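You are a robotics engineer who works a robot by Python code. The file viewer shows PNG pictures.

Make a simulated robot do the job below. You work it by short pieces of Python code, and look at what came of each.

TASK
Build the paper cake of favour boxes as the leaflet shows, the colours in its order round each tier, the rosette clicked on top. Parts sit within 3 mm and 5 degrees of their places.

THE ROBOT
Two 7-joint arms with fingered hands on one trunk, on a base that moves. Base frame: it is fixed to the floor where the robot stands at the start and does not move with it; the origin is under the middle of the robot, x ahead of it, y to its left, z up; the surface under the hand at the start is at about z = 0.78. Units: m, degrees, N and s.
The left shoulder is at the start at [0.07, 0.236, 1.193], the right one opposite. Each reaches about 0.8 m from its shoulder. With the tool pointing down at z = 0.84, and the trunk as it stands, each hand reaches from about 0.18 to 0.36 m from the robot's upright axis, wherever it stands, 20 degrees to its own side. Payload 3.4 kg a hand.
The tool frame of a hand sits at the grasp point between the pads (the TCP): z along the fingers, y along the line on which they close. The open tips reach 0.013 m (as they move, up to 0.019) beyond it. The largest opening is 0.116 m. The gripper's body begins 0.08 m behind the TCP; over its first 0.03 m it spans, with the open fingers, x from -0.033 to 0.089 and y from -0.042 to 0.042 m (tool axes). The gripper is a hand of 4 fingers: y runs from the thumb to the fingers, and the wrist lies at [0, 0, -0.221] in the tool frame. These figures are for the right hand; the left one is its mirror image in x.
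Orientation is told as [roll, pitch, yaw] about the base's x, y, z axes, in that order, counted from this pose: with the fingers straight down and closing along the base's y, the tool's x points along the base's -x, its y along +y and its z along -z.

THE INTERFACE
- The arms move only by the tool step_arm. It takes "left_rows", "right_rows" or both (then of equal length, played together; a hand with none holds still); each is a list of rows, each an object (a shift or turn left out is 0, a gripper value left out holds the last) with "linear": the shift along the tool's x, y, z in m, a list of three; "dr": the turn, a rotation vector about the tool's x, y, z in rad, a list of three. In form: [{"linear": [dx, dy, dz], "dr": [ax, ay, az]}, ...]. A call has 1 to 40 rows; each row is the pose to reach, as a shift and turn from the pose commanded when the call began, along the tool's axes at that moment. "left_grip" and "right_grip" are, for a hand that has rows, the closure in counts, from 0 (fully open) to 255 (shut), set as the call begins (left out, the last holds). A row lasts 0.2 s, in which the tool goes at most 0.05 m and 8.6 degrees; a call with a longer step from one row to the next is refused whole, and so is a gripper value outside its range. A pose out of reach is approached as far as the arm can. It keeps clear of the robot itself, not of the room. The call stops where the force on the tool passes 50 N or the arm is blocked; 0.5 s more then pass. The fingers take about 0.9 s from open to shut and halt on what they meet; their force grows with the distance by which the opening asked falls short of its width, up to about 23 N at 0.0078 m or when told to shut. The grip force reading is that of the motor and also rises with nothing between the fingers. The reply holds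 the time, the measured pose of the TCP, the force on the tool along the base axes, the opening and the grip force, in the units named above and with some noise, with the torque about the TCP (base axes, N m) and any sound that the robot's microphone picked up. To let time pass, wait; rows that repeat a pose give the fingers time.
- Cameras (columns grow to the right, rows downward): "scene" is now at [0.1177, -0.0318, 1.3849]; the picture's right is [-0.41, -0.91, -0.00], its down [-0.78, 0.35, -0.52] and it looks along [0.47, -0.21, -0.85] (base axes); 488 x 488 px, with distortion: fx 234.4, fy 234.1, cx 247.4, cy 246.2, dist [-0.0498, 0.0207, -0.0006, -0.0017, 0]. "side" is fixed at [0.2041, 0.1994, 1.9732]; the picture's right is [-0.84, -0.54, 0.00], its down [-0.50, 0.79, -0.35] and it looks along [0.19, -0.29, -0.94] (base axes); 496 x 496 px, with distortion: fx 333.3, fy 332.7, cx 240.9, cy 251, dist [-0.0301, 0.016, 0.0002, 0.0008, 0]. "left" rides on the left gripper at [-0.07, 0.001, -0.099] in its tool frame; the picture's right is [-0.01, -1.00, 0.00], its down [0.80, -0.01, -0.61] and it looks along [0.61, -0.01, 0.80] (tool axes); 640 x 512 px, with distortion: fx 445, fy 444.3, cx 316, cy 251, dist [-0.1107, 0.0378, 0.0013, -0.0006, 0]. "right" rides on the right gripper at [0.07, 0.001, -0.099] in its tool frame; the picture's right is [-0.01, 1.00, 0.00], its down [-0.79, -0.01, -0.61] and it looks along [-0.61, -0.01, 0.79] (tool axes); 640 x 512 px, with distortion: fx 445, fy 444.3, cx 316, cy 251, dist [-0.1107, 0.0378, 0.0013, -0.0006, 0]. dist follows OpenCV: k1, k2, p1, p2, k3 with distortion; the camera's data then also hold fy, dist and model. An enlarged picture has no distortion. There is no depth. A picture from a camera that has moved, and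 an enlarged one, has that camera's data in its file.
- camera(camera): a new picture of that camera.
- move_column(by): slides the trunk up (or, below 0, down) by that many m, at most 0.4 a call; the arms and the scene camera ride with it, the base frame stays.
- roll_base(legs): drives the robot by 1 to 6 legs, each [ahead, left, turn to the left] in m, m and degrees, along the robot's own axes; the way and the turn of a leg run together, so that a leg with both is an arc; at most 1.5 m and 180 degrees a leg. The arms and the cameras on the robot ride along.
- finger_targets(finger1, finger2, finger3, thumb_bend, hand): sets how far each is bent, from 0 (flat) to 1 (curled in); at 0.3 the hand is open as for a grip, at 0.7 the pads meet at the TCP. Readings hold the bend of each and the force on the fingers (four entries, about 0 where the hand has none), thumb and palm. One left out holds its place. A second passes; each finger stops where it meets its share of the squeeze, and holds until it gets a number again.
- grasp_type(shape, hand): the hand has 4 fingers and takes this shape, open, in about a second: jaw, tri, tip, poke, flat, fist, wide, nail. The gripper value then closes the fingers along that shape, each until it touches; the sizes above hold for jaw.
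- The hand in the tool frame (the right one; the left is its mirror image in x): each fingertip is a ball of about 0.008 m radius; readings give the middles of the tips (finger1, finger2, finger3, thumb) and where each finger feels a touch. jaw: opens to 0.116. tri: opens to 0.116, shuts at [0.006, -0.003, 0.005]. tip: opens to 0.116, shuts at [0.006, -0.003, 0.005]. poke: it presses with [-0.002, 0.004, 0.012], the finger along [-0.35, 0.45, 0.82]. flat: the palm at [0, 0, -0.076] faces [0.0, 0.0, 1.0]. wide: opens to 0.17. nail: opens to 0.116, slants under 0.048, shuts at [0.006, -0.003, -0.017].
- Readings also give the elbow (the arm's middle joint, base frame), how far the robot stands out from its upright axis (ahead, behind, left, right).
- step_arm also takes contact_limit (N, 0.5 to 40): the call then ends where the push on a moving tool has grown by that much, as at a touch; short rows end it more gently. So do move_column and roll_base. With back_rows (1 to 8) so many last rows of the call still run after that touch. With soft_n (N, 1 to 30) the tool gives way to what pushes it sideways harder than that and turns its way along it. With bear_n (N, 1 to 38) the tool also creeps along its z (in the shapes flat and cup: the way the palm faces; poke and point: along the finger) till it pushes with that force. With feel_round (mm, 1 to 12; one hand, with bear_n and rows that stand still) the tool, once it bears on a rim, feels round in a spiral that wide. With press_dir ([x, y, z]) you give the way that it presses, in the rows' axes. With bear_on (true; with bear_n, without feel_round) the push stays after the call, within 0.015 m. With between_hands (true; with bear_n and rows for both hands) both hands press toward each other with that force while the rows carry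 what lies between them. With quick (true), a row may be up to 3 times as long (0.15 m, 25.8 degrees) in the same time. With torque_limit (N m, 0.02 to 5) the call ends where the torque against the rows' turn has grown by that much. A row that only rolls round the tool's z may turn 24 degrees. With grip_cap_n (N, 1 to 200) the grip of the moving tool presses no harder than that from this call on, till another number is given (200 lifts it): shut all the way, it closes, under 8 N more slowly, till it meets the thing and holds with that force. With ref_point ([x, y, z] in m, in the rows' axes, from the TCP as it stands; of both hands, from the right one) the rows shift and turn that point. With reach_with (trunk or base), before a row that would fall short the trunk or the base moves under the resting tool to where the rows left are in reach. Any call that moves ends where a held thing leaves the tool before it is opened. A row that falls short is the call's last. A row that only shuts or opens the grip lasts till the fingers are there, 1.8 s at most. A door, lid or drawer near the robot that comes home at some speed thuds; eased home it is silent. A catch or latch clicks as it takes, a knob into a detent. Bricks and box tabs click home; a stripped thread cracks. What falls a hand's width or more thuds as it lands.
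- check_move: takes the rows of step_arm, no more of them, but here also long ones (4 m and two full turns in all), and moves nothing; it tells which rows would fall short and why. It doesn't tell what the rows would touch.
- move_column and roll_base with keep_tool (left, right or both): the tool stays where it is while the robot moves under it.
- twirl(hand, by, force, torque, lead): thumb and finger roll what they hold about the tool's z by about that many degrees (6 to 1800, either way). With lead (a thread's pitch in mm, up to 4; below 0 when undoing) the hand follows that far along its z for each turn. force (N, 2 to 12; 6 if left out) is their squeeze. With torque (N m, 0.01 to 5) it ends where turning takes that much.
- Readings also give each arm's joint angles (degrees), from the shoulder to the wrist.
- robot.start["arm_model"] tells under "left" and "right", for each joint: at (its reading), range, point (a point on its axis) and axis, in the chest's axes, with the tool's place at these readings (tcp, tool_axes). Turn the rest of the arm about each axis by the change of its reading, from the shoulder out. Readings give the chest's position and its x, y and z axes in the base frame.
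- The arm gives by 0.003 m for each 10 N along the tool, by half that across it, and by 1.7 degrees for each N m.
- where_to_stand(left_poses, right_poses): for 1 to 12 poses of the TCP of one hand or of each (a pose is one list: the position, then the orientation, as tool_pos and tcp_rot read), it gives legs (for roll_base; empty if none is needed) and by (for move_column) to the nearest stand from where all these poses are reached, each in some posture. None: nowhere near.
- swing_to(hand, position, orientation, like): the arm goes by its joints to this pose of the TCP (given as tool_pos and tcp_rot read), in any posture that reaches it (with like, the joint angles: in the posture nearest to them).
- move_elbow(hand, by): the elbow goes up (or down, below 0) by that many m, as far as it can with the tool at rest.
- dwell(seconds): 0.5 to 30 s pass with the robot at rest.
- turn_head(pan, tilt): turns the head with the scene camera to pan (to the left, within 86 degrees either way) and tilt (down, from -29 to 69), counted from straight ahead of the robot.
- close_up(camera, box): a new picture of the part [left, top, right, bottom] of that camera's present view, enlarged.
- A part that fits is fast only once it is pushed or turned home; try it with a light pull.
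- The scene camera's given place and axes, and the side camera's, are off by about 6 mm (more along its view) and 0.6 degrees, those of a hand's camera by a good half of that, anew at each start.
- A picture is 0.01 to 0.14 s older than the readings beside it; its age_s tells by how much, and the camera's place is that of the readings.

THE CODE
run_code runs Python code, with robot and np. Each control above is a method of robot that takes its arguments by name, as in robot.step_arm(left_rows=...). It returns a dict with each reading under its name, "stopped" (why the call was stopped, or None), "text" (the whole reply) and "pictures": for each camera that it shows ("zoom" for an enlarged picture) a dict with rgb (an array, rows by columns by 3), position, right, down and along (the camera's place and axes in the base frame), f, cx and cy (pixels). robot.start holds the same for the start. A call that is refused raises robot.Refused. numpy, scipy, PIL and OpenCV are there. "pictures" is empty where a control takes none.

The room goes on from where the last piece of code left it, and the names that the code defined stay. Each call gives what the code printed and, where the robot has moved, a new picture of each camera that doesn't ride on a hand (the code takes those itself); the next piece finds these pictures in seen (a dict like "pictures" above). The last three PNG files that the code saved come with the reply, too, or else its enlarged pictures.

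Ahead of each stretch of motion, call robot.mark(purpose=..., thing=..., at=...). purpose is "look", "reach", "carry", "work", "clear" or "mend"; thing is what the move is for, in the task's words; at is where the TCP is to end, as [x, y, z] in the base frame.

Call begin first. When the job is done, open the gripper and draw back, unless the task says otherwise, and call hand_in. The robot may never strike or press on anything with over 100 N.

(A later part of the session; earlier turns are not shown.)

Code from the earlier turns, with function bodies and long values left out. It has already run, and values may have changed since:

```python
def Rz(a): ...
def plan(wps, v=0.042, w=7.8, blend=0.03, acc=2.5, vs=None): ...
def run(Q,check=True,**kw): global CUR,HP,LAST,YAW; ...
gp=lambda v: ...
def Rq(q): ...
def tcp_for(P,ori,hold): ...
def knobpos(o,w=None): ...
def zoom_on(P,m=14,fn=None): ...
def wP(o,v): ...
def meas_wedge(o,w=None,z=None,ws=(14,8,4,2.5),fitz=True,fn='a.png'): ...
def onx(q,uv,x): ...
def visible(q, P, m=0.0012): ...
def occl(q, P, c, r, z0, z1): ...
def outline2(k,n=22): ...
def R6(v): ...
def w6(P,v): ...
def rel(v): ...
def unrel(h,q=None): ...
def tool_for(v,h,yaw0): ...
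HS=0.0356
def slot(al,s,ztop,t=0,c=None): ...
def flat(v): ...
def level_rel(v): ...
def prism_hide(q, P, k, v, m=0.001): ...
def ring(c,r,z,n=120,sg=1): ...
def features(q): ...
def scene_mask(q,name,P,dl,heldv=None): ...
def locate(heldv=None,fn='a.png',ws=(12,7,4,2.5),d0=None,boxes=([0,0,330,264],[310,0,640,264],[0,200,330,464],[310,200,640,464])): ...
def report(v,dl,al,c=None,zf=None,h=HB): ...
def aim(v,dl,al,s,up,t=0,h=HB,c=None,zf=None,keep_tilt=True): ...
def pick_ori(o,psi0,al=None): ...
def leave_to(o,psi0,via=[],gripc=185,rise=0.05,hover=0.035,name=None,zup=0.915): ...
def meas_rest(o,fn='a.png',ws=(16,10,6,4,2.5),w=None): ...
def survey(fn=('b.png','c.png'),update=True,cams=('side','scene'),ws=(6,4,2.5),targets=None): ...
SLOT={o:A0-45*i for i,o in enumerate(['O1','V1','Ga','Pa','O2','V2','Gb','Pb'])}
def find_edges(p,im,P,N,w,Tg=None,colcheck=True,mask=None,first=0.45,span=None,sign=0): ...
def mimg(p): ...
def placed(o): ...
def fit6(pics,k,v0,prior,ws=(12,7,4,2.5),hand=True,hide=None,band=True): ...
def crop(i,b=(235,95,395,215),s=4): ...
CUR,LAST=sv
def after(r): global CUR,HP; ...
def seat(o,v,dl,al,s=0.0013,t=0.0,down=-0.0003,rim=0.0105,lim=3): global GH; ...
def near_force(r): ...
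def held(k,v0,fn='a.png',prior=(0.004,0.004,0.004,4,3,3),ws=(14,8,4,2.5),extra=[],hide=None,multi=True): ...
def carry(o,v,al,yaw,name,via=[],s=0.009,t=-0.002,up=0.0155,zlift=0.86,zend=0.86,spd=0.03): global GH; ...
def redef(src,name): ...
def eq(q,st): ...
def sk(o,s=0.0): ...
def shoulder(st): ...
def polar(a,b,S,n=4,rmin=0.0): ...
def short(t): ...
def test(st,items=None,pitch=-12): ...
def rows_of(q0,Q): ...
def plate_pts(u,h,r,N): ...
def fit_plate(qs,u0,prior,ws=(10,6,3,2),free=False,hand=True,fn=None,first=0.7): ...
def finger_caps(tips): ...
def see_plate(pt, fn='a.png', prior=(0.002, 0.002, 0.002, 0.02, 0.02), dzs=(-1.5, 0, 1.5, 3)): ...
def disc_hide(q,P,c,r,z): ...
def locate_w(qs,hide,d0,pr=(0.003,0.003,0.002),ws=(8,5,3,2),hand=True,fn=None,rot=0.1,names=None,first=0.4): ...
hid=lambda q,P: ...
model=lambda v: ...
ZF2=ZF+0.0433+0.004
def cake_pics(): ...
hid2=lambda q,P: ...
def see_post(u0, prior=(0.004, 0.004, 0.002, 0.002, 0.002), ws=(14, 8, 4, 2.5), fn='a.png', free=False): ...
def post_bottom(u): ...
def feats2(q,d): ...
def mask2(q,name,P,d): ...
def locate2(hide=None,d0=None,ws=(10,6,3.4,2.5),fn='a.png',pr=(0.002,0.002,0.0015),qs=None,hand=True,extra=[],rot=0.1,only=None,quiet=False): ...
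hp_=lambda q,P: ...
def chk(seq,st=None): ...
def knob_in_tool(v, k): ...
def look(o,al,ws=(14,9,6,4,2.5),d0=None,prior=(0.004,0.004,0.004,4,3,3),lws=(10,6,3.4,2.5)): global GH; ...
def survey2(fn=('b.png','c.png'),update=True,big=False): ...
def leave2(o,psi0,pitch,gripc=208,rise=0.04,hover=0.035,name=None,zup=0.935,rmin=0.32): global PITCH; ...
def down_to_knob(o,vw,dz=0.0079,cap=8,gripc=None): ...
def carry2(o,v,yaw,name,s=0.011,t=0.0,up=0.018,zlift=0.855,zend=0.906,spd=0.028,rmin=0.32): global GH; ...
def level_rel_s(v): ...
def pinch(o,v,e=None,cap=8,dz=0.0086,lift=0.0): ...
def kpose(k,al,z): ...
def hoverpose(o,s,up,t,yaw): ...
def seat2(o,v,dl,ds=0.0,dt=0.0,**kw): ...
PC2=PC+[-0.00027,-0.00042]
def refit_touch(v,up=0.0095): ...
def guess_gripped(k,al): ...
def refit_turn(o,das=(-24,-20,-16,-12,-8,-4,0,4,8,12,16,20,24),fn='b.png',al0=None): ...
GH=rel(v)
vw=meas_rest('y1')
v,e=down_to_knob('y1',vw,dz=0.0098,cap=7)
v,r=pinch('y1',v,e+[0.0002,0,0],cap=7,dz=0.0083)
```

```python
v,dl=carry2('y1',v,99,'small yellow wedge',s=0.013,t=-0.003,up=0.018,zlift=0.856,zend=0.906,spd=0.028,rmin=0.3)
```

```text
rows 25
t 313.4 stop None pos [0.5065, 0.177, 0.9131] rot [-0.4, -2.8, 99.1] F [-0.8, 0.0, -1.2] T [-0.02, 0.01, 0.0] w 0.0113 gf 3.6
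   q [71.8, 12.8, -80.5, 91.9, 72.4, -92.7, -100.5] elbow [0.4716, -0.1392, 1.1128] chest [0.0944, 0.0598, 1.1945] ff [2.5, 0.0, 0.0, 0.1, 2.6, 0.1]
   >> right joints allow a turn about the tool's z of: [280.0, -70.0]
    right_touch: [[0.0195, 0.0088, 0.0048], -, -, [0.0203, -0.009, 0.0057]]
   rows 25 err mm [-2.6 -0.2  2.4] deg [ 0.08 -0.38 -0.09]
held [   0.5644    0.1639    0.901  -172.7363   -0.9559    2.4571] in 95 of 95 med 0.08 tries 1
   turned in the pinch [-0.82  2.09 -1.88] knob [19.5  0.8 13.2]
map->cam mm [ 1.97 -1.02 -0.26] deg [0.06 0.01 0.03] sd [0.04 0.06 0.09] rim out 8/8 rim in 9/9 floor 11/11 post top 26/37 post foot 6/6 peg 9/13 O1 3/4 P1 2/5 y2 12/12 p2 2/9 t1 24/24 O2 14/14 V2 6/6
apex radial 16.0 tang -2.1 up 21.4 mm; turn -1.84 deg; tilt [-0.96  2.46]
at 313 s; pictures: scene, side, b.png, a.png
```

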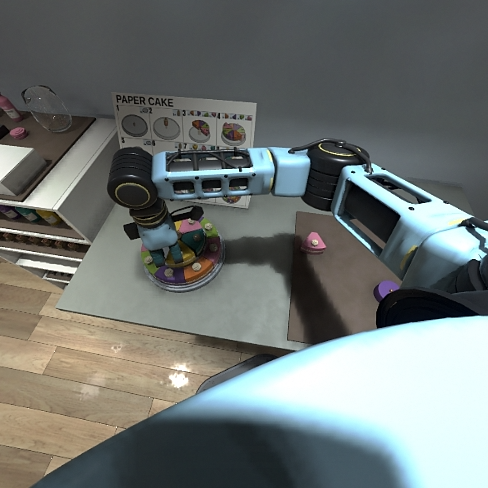

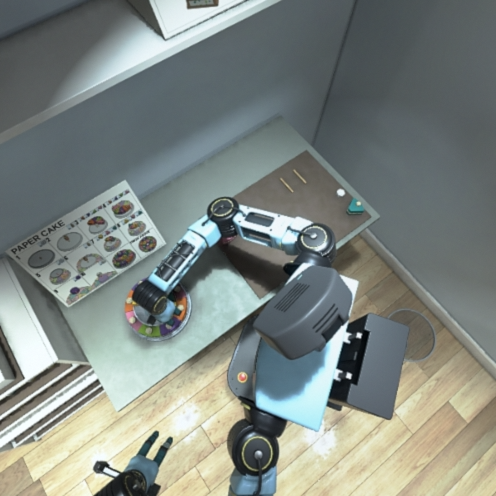

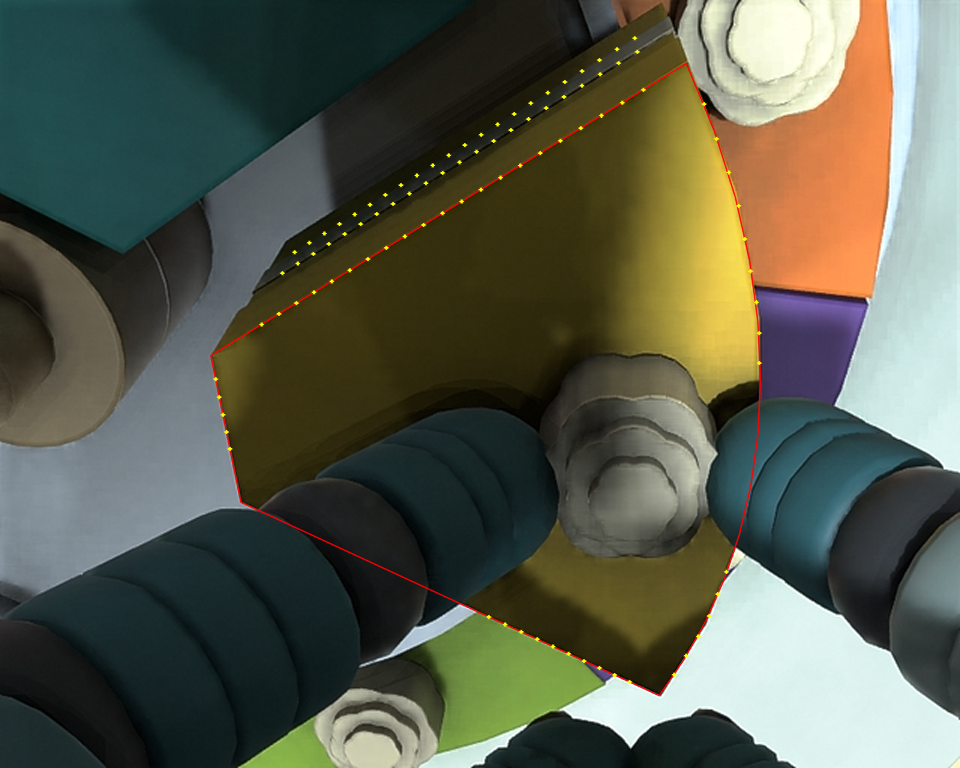

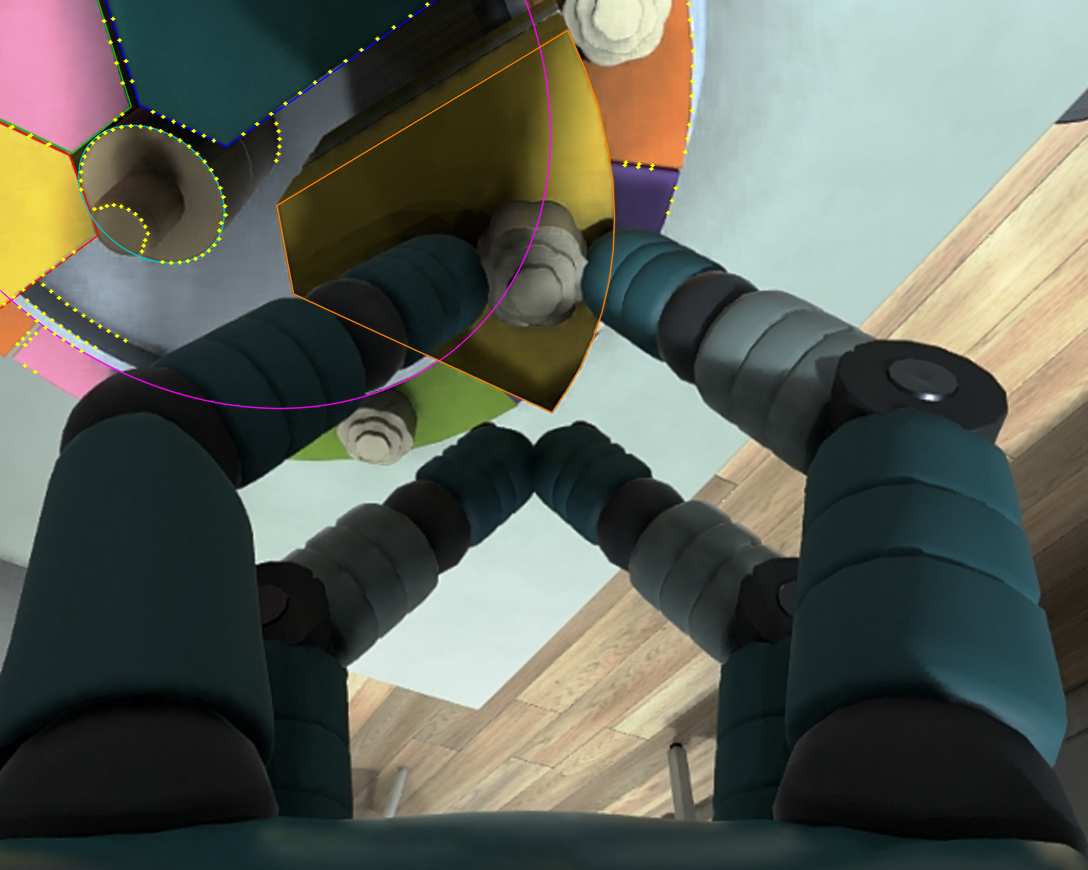

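```python
def near_home(o,v,dl,s=0.004,up=0.011,t=-0.001):
    global GH
    GH=rel(v); a=aim(v,dl,SLOT[o],s,up,t,keep_tilt=False,h=HS,c=PC2,zf=ZF2)
    r=run(plan([CUR,a],v=0.005,w=2.0,acc=1.2),contact_limit=3)
    return look(o,SLOT[o],ws=(8,5,3,2.5),d0=dl,prior=(0.002,0.002,0.002,2,1.5,1.5),lws=(10,6,3.4,2.5))
v,dl=near_home('y1',v,dl)
```

```text
t 314.8 stop None pos [0.5202, 0.177, 0.9042] rot [2.2, -2.1, 100.9] F [-0.2, -0.1, 0.9] T [-0.03, 0.01, -0.02] w 0.0113 gf 3.0
   q [71.7, 11.3, -80.4, 86.0, 74.2, -92.8, -106.6] elbow [0.4709, -0.1304, 1.1108] chest [0.0945, 0.0598, 1.1945] ff [2.5, 0.0, 0.0, 0.0, 2.7, 0.1]
   >> right joints allow a turn about the tool's z of: [290.0, -60.0]
    right_touch: [[0.0188, 0.0089, 0.0047], -, -, [0.0206, -0.0091, 0.0055]]
   rows 5 err mm [-0.6  0.1 -0.1] deg [ 0.26  0.02 -0.05]
held [   0.576     0.165     0.8904 -170.6475   -0.563     0.0201] in 38 of 39 med 0.13 tries 10
   turned in the pinch [-0.52  0.04 -0.01] knob [19.7  1.2 13.3]
map->cam mm [ 1.43 -0.5  -0.62] deg [-0.01 -0.    0.06] sd [0.03 0.05 0.08] rim out 31/31 rim in 18/18 floor 4/4 post top 24/34 peg 9/13 O1 6/8 P1 6/6 y2 17/17 p2 3/13 t1 25/25 O2 8/14 V2 9/9 G1 3/3
apex radial 4.0 tang -0.8 up 11.2 mm; turn 0.25 deg; tilt [-0.56  0.02]
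at 315 s; pictures: scene, side, b.png, a.png
```

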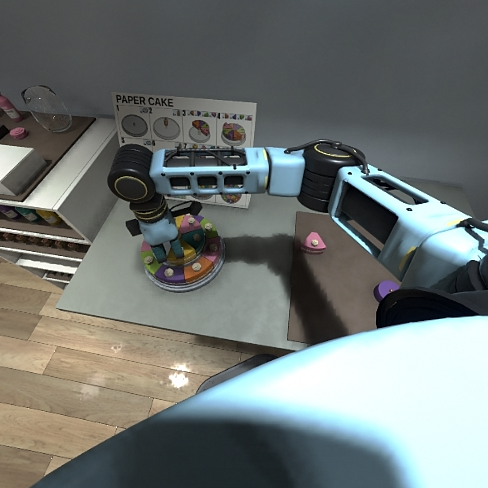

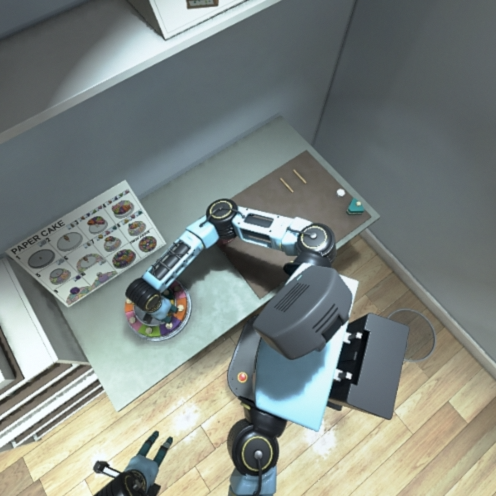

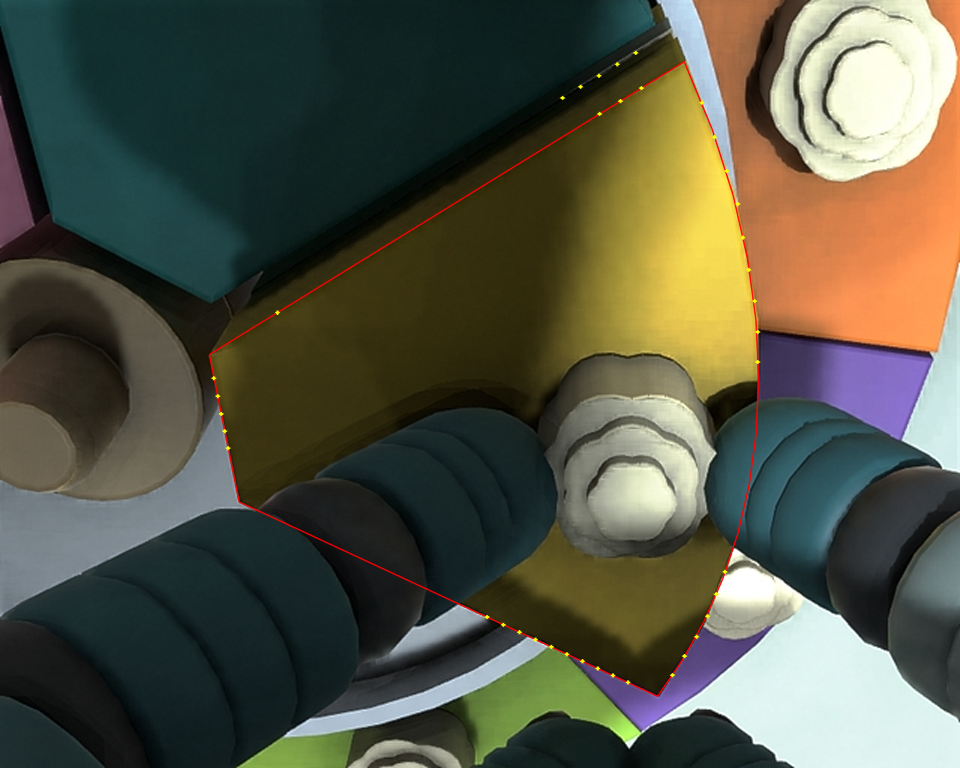

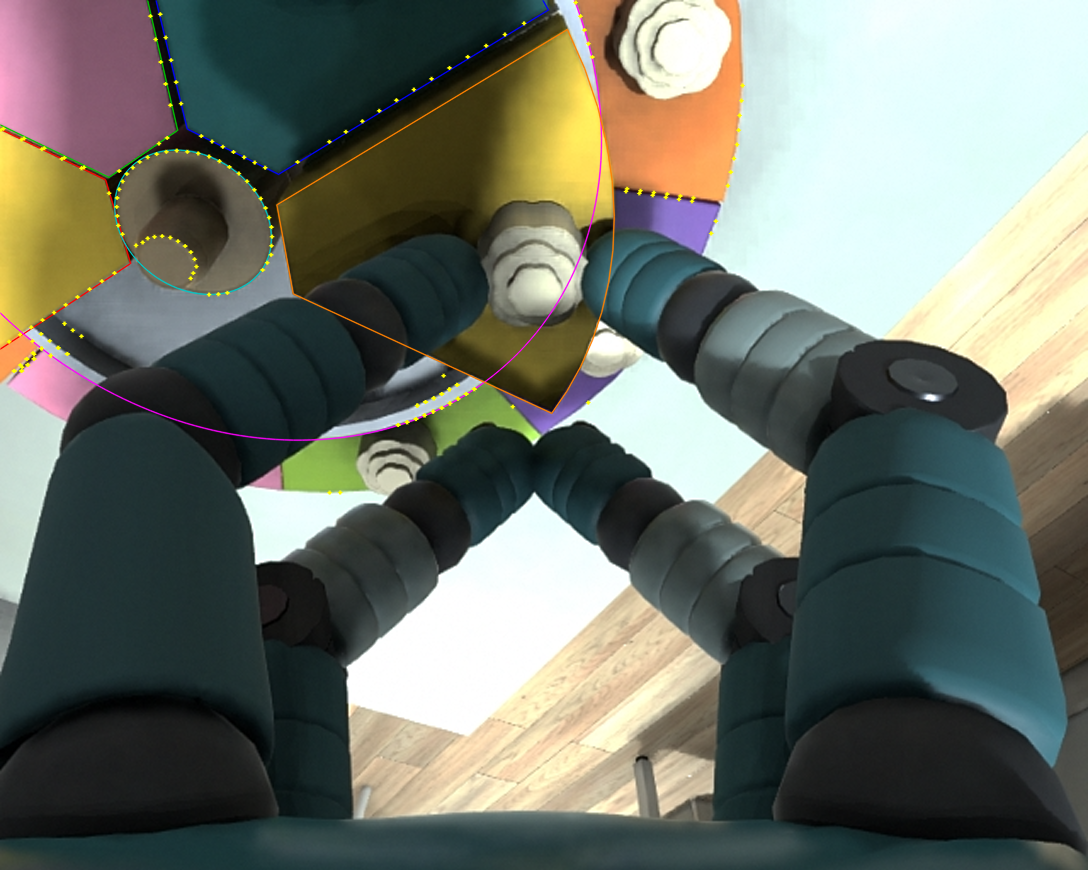

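```python
v,dl=seat('y1',v,dl,SLOT['y1'],s=0.0011,t=0.0,down=-0.0004,rim=0.009)
```

```text
t 317.0 stop stopped in row 6 (right hand): the force on the tool changed by as much as was asked; the commanded pose now lies on the row's line, as far along as the tool got pos [0.523, 0.1775, 0.8931] rot [2.2, -1.3, 100.9] F [-0.1, -0.2, 1.6] T [-0.05, -0.05, -0.02] w 0.01 gf 4.1
   q [71.1, 10.4, -81.3, 83.8, 73.4, -92.3, -107.5] elbow [0.4655, -0.1247, 1.11] chest [0.0941, 0.0597, 1.1945] ff [4.3, 0.0, 0.0, 0.0, 5.1, 0.0]
   >> right joints allow a turn about the tool's z of: [290.0, -60.0]
   >> stopped in row 6 (right hand): the force on the tool changed by as much as was asked; the commanded pose now lies on the row's line, as far along as the tool got
    right_touch: [[0.0189, 0.0091, 0.005], -, -, [0.0206, -0.0109, 0.008]]
   rows 6 err mm [-0.7 -0.1  0.4] deg [0.1  0.11 0.21]
held [   0.5782    0.1639    0.8788 -171.4806    0.1441   -0.4826] in 51 of 52 med 0.07 tries 1
   turned in the pinch [-0.07 -0.38 -0.68] knob [19.9  1.4 13.3]
map->cam mm [ 0.55 -1.45 -1.08] deg [-0.05  0.03  0.31] sd [0.03 0.04 0.08] rim in 28/28 floor 24/24 post top 10/18 peg 9/11 O1 6/6 y2 19/20 p2 6/13 t1 27/27 rim out 18/18 O2 1/6 V2 7/7
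apex radial 1.0 tang -0.1 up -0.0 mm; turn -0.58 deg; tilt [ 0.14 -0.48]
at 317 s; pictures: scene, side, b.png, a.png
```

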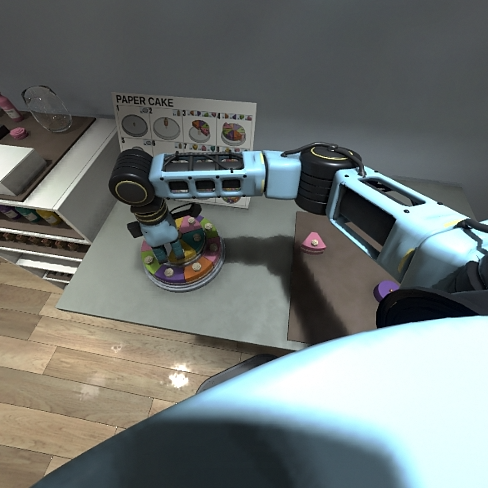

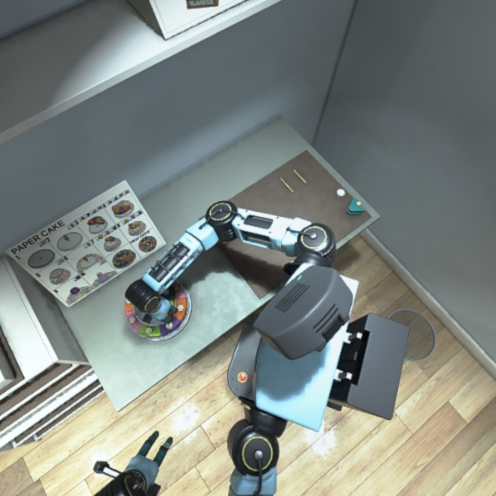

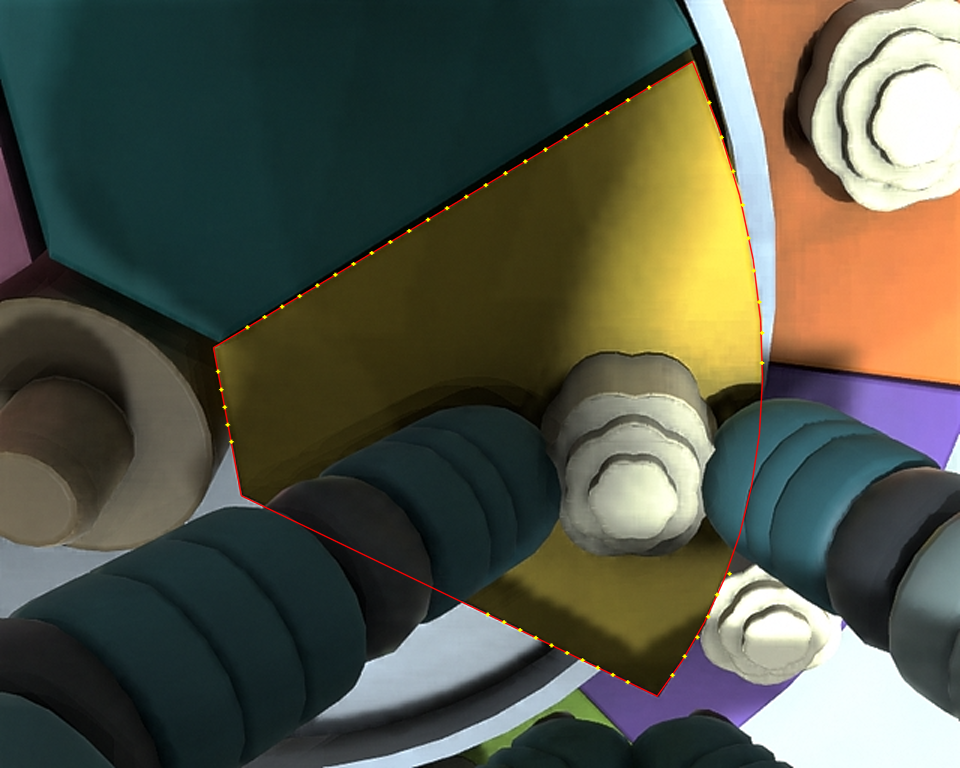

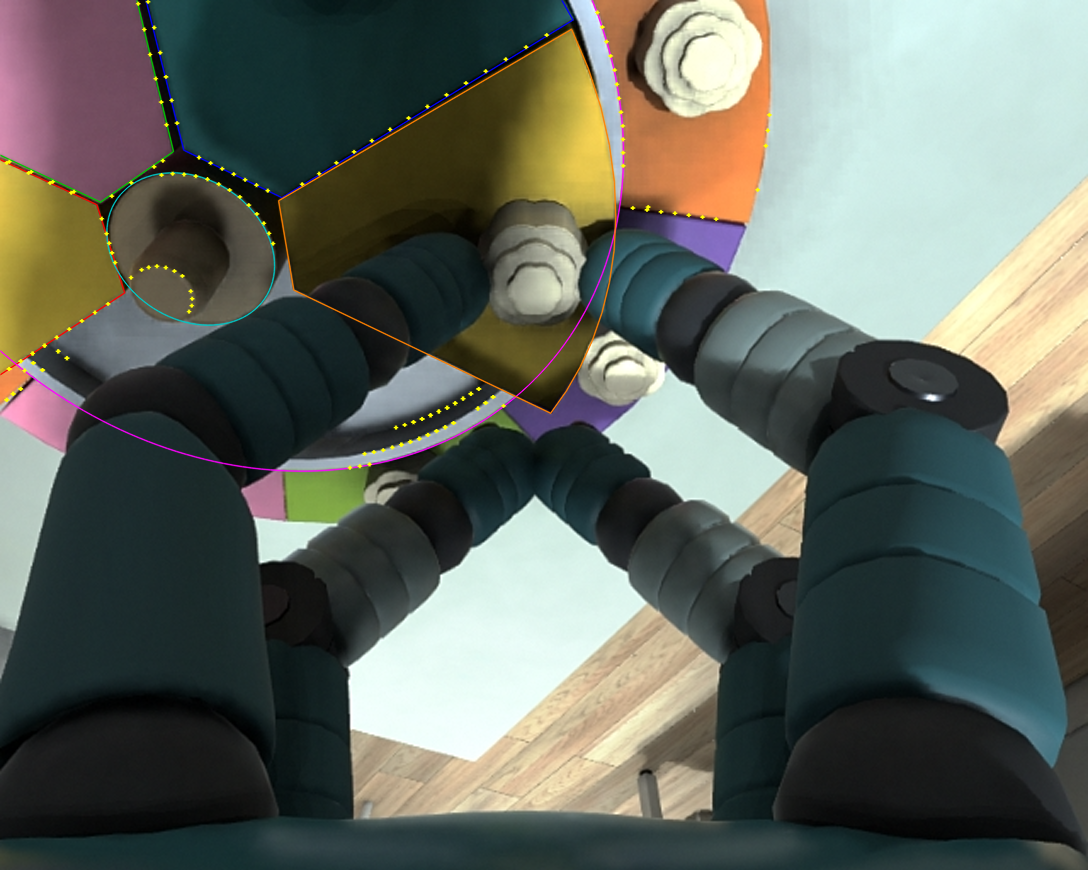

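```python
placed('y1')
r=leave2('p1',69,-2,gripc=214,name='small pink wedge',zup=0.942,rmin=0.29)
vw=meas_rest('p1'); _=survey2(fn=('b.png',None))
```

```text
t 322.1 stop None pos [0.5171, -0.1734, 0.8624] rot [0.1, -2.3, 68.8] F [0.2, 0.5, 0.7] T [0.03, 0.01, 0.0] w 0.028 gf 0.2
   q [54.8, 81.7, -74.6, 123.8, 75.5, -74.3, -104.0] elbow [0.3232, -0.4116, 1.16] chest [0.0937, 0.0581, 1.1927] ff [0.0, 0.1, 0.0, 0.0, 0.1, 0.0]
   >> right joints allow a turn about the tool's z of: [270.0, -60.0]
   rows 16 err mm [ 0.7  0.3 -1.6] deg [-0.01  0.07 -0.41]
held [  0.5626  -0.2143   0.825  158.7844   0.2073   0.1381] in 83 of 98 med 0.19 tries 1
   from map mm [ 1.3 -1.1  0.9] deg -0.03
side cake shift [-0.21  0.27] small plate - PC [ 0.1 -0.5]
   y2 radial 0.8 tang 0.4 (knob 0.0) turn -0.44 in 106 of 106
   p2 radial 0.1 tang 0.0 (knob -0.4) turn -0.40 in 60 of 62
   t1 radial 0.9 tang -1.3 (knob -1.2) turn 0.11 in 76 of 81
   y1 radial 0.4 tang -0.2 (knob -0.5) turn -0.30 in 117 of 117
scene cake shift [0.27 0.13] small plate - PC [ 0.01 -0.65]
   y2 radial 0.9 tang 0.6 (knob 0.0) turn -0.56 in 93 of 93
   p2 radial -0.1 tang 0.4 (knob -0.3) turn -0.73 in 57 of 60
   t1 radial 0.9 tang -1.3 (knob -0.8) turn 0.60 in 106 of 107
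   y1 radial 0.4 tang -0.2 (knob -0.7) turn -0.44 in 117 of 117
at 322 s; pictures: scene, side, a.png, b.png
```

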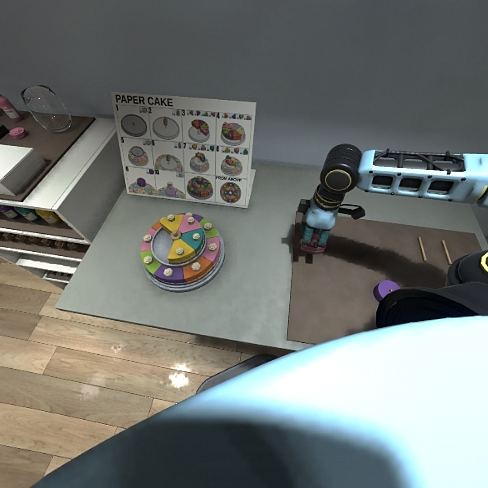

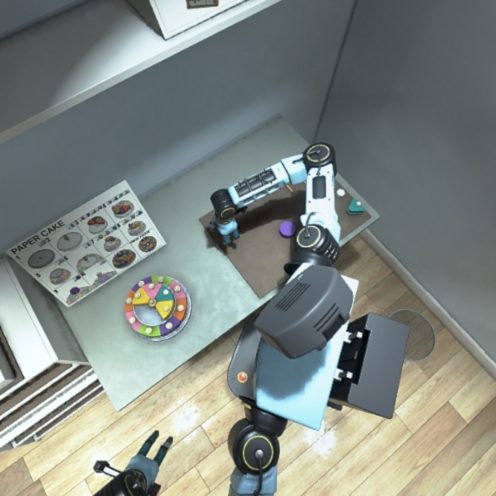

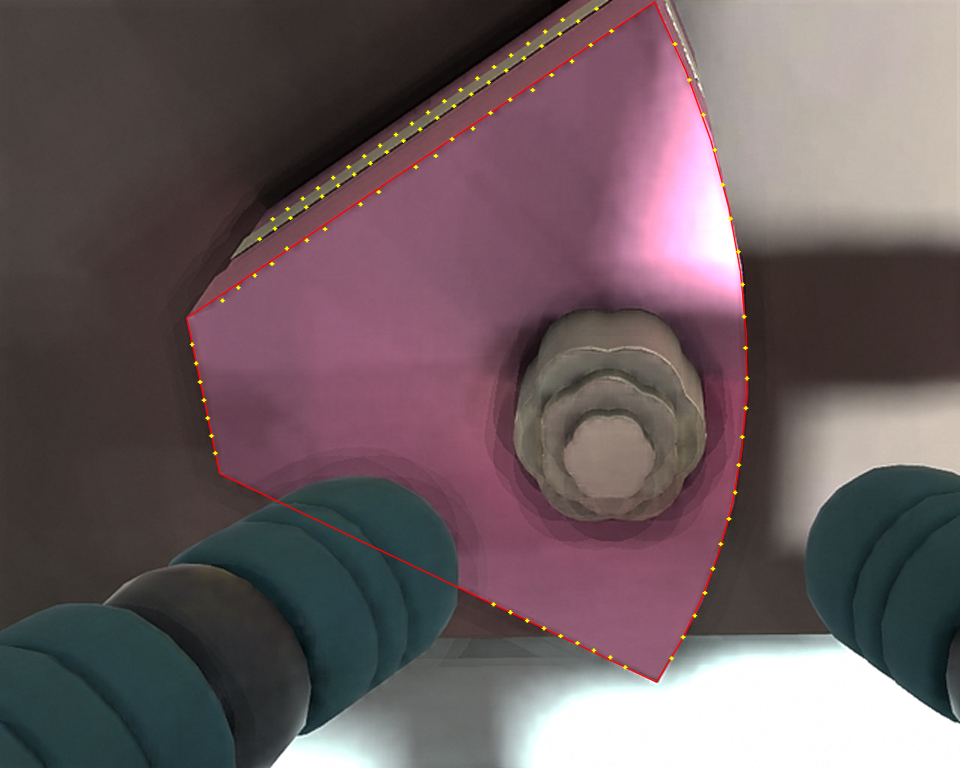

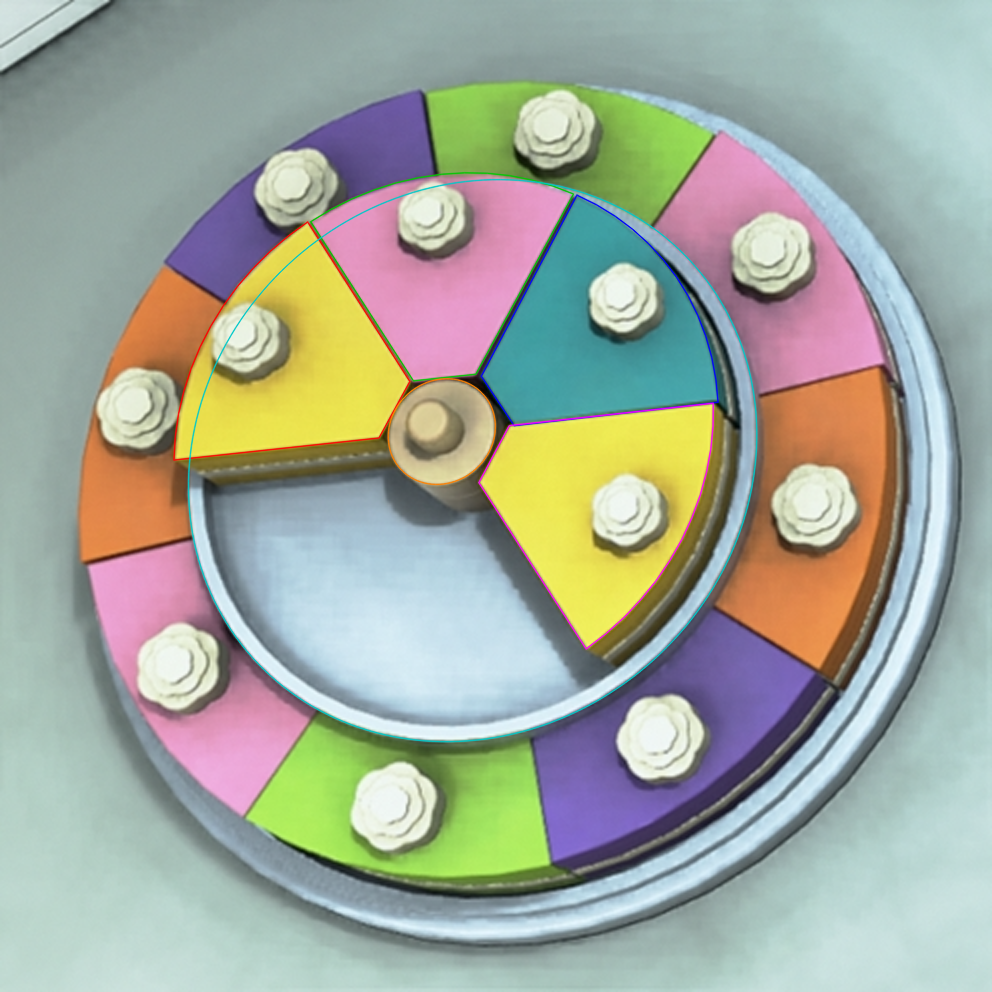

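```python
v,e=down_to_knob('p1',vw,dz=0.0098,cap=7); print(LAST['right_fingertips'])
if abs(e[0])<0.0012 and abs(e[1])<0.002 and e[2]>0.0094: v,r=pinch('p1',v,e+[0.0002,0,0],cap=7,dz=0.0083)
```

```text
t 323.4 stop None pos [0.5173, -0.1762, 0.8409] rot [0.1, -1.9, 68.9] F [0.0, 0.7, -0.5] T [-0.03, 0.01, -0.05] w 0.028 gf 0.1
   q [52.7, 80.0, -76.0, 121.7, 72.8, -72.3, -103.7] elbow [0.3265, -0.4068, 1.1532] chest [0.0938, 0.0582, 1.1927] ff [0.0, 0.0, 0.1, 0.0, 0.1, 0.1]
   >> right joints allow a turn about the tool's z of: [270.0, -70.0]
   rows 5 err mm [-0.5 -0.3  0.4] deg [ 0.03 -0.04  0.16]
held [  0.5629  -0.215    0.8246 158.8957   0.3642   0.2554] in 93 of 104 med 0.2 tries 1
   tips from knob foot mm (across, along, up) [ 0.2  0.8 10.7]
[[0.0193, 0.0217, 0.0052], [-0.0188, 0.0231, 0.0041], [-0.019, -0.0223, 0.0046], [0.0182, -0.0222, 0.0039]]
t 324.5 stop None pos [0.5176, -0.1767, 0.8382] rot [-0.1, -1.9, 68.9] F [-0.2, -0.7, 3.0] T [-0.1, -0.02, -0.01] w 0.0111 gf 1.7
   q [52.6, 79.8, -76.1, 121.4, 72.4, -72.1, -103.8] elbow [0.3265, -0.4068, 1.1532] chest [0.0935, 0.0584, 1.1927] ff [0.3, 0.1, 0.1, 0.1, 4.2, 0.0]
   >> right joints allow a turn about the tool's z of: [270.0, -60.0]
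    right_touch: [-, -, -, [0.0218, -0.015, 0.0129]]
t 325.3 stop None pos [0.5172, -0.1769, 0.8377] rot [0.0, -1.9, 68.9] F [-0.2, 0.7, 1.7] T [-0.02, 0.01, 0.01] w 0.0114 gf 7.2
   q [52.5, 79.9, -76.2, 121.4, 72.5, -71.9, -103.9] elbow [0.3265, -0.4068, 1.1532] chest [0.0936, 0.0583, 1.1927] ff [5.9, 0.1, 0.0, 0.0, 7.7, 0.0]
   >> right joints allow a turn about the tool's z of: [270.0, -60.0]
    right_touch: [[0.0187, 0.0097, 0.0033], -, -, [0.0202, -0.0108, 0.0066]]
   tips [[0.0187, 0.0136, 0.0041], [-0.0195, 0.0056, 0.0039], [-0.0191, -0.0059, 0.0041], [0.0178, -0.014, 0.0042]]
held [  0.5612  -0.2137   0.825  159.0655   0.3369   0.2373] in 87 of 95 med 0.15 tries 1
knob in tool [19.   0.8 12.5] 5.9
at 325 s; pictures: scene, side, a.png
```

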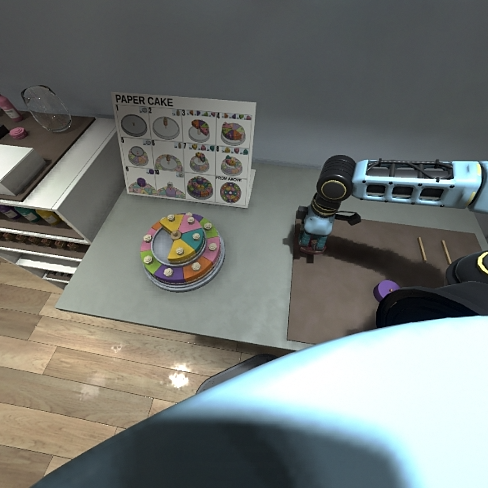

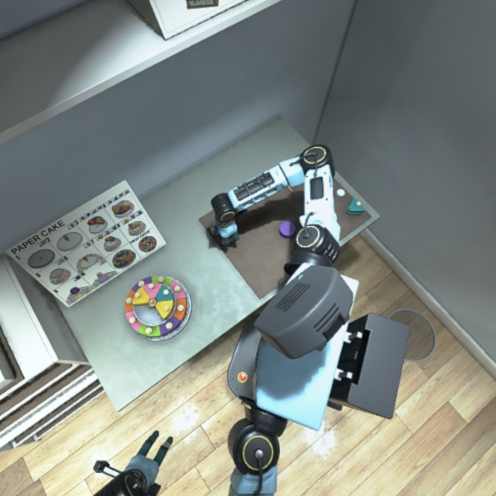

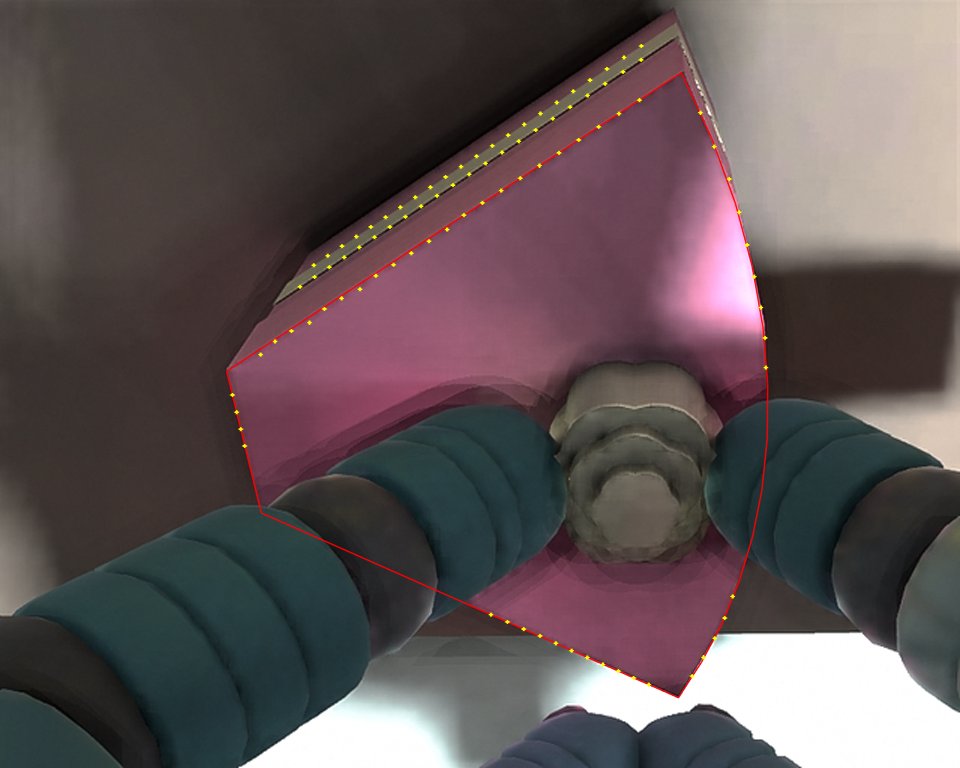

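```python
v,dl=carry2('p1',v,39,'small pink wedge',s=0.013,t=-0.004,up=0.019,zlift=0.858,zend=0.909,spd=0.028,rmin=0.3)
```

```text
rows 24
t 331.7 stop None pos [0.558, 0.23, 0.9117] rot [0.1, -1.7, 38.5] F [0.2, 0.0, 0.7] T [-0.01, 0.02, -0.01] w 0.0114 gf 7.2
   q [73.5, -2.5, -77.9, 65.4, 68.6, -92.9, -51.4] elbow [0.4576, -0.067, 1.1209] chest [0.0935, 0.0595, 1.1936] ff [5.6, 0.1, 0.0, 0.1, 5.6, 0.1]
   >> right joints allow a turn about the tool's z of: [240.0, -120.0]
    right_touch: [[0.0193, 0.008, 0.0045], -, -, [0.0191, -0.0094, 0.0043]]
   rows 24 err mm [ 2.1 -2.6  0.9] deg [-0.3   0.16  0.24]
held [  0.5768   0.1744   0.8986 128.307   -0.3467  -0.0455] in 84 of 86 med 0.24 tries 10
   turned in the pinch [-0.59  0.11 -0.5 ] knob [19.   0.6 12.7]
map->cam mm [ 1.29 -1.47 -0.25] deg [ 0.03 -0.02  0.13] sd [0.06 0.03 0.12] post top 27/36 post foot 4/4 peg 5/8 y2 15/15 p2 17/18 t1 15/16 y1 25/25 V2 10/10 G1 18/18 O1 4/4
apex radial 10.4 tang -4.1 up 19.0 mm; turn -0.79 deg; tilt [-0.35 -0.05]
at 332 s; pictures: scene, side, b.png, a.png
```

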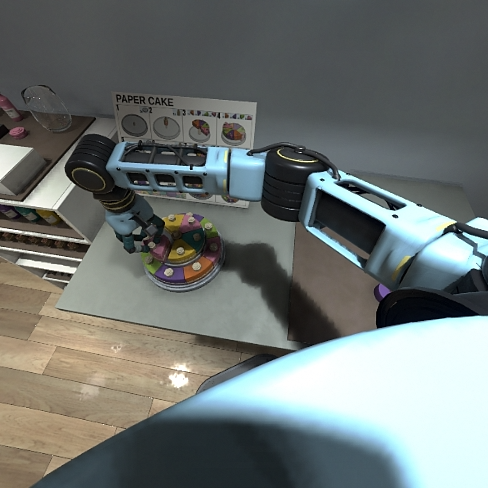

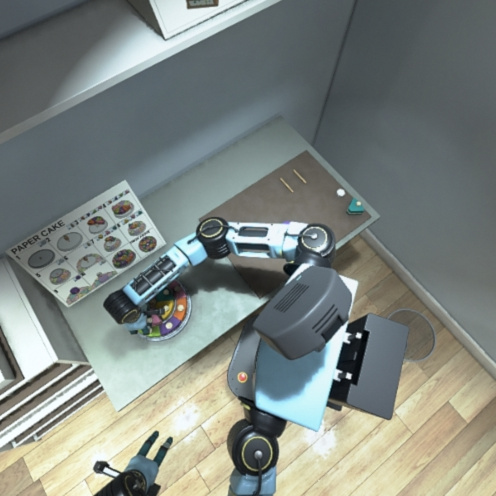

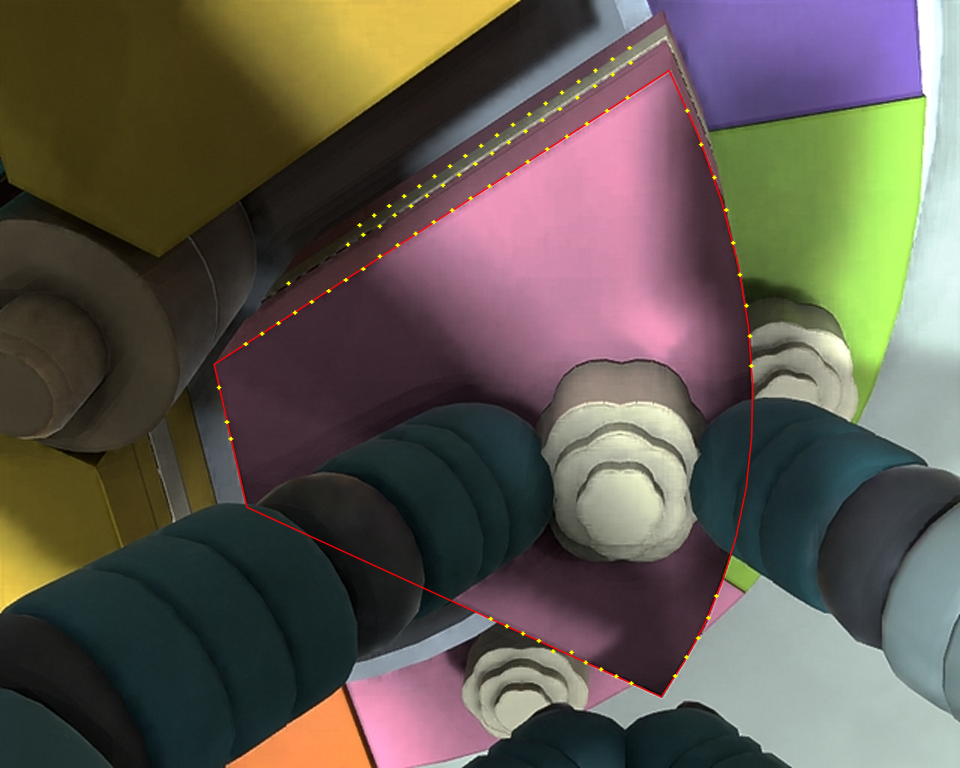

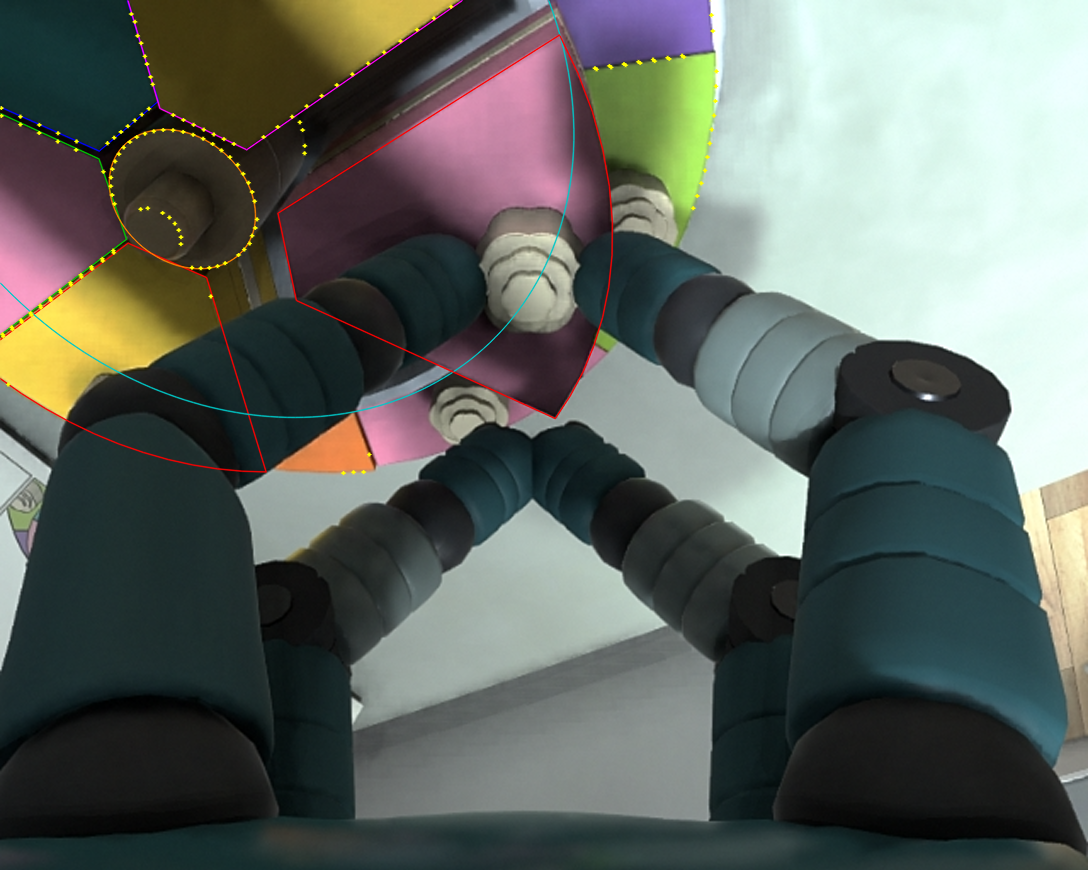

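```python
v,dl=near_home('p1',v,dl,s=0.004,up=0.011,t=-0.0005)
d=Rz(SLOT['p1']).T@(v[:3]-dl-[*PC2,ZF2+HS])
if 0.002<d[0]<0.006 and abs(d[1])<0.0022 and 0.009<d[2]<0.0135: v,dl=seat('p1',v,dl,SLOT['p1'],s=0.0014,t=0.0002,down=-0.0004,rim=0.009)
```

```text
t 333.0 stop None pos [0.5584, 0.2225, 0.9034] rot [0.0, -1.5, 39.3] F [0.6, 0.2, -0.4] T [0.02, -0.01, 0.0] w 0.0114 gf 7.2
   q [72.5, -1.1, -78.3, 66.8, 68.2, -92.3, -52.2] elbow [0.4596, -0.0727, 1.1167] chest [0.0935, 0.0595, 1.1936] ff [5.6, 0.0, 0.0, 0.0, 5.6, 0.1]
   >> right joints allow a turn about the tool's z of: [240.0, -120.0]
    right_touch: [[0.0184, 0.0082, 0.0042], -, -, [0.0184, -0.0093, 0.0037]]
   rows 4 err mm [-1.1  1.1 -1.2] deg [ 0.09  0.09 -0.3 ]
held [  0.577    0.1683   0.8888 129.1006  -0.3813  -0.509 ] in 57 of 60 med 0.28 tries 10
   turned in the pinch [-0.08 -0.41 -0.1 ] knob [19.   0.6 12.8]
map->cam mm [ 0.34 -0.84 -0.76] deg [0.01 0.12 0.07] sd [0.05 0.02 0.1 ] rim out 34/34 rim in 18/18 post top 13/23 peg 2/7 y2 19/19 p2 11/23 t1 17/17 y1 28/28 V2 12/12 G1 18/19 P1 10/10 O1 4/4
apex radial 4.4 tang -0.7 up 9.7 mm; turn 0.00 deg; tilt [-0.38 -0.51]
t 334.6 stop None pos [0.5605, 0.2204, 0.8931] rot [-0.4, -1.0, 39.4] F [0.0, 0.2, -0.6] T [0.01, 0.02, 0.0] w 0.0114 gf 6.9
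   q [71.8, -1.4, -78.9, 65.5, 67.7, -91.7, -53.0] elbow [0.4573, -0.0701, 1.1136] chest [0.0935, 0.0595, 1.1936] ff [5.6, 0.0, 0.0, 0.0, 5.6, 0.1]
   >> right joints allow a turn about the tool's z of: [240.0, -120.0]
    right_touch: [[0.0187, 0.0074, 0.004], -, -, [0.0186, -0.0094, 0.0041]]
   rows 6 err mm [0.8 0.3 0.9] deg [-0.01  0.11  0.18]
held [  0.5789   0.1657   0.88   129.0976   0.6297   0.0495] in 47 of 50 med 0.07 tries 1
   turned in the pinch [0.45 0.16 0.01] knob [19.2  0.6 12.5]
map->cam mm [ 0.6  -1.02 -0.81] deg [0.05 0.14 0.12] sd [0.04 0.02 0.09] rim in 13/13 post top 12/20 peg 2/4 y2 20/20 p2 1/25 t1 18/18 y1 28/28 rim out 19/19 V2 13/13 G1 23/24 P1 12/12 floor 3/3
apex radial 1.5 tang -0.5 up 0.9 mm; turn -0.00 deg; tilt [0.63 0.05]
at 335 s; pictures: scene, side, b.png, a.png
```

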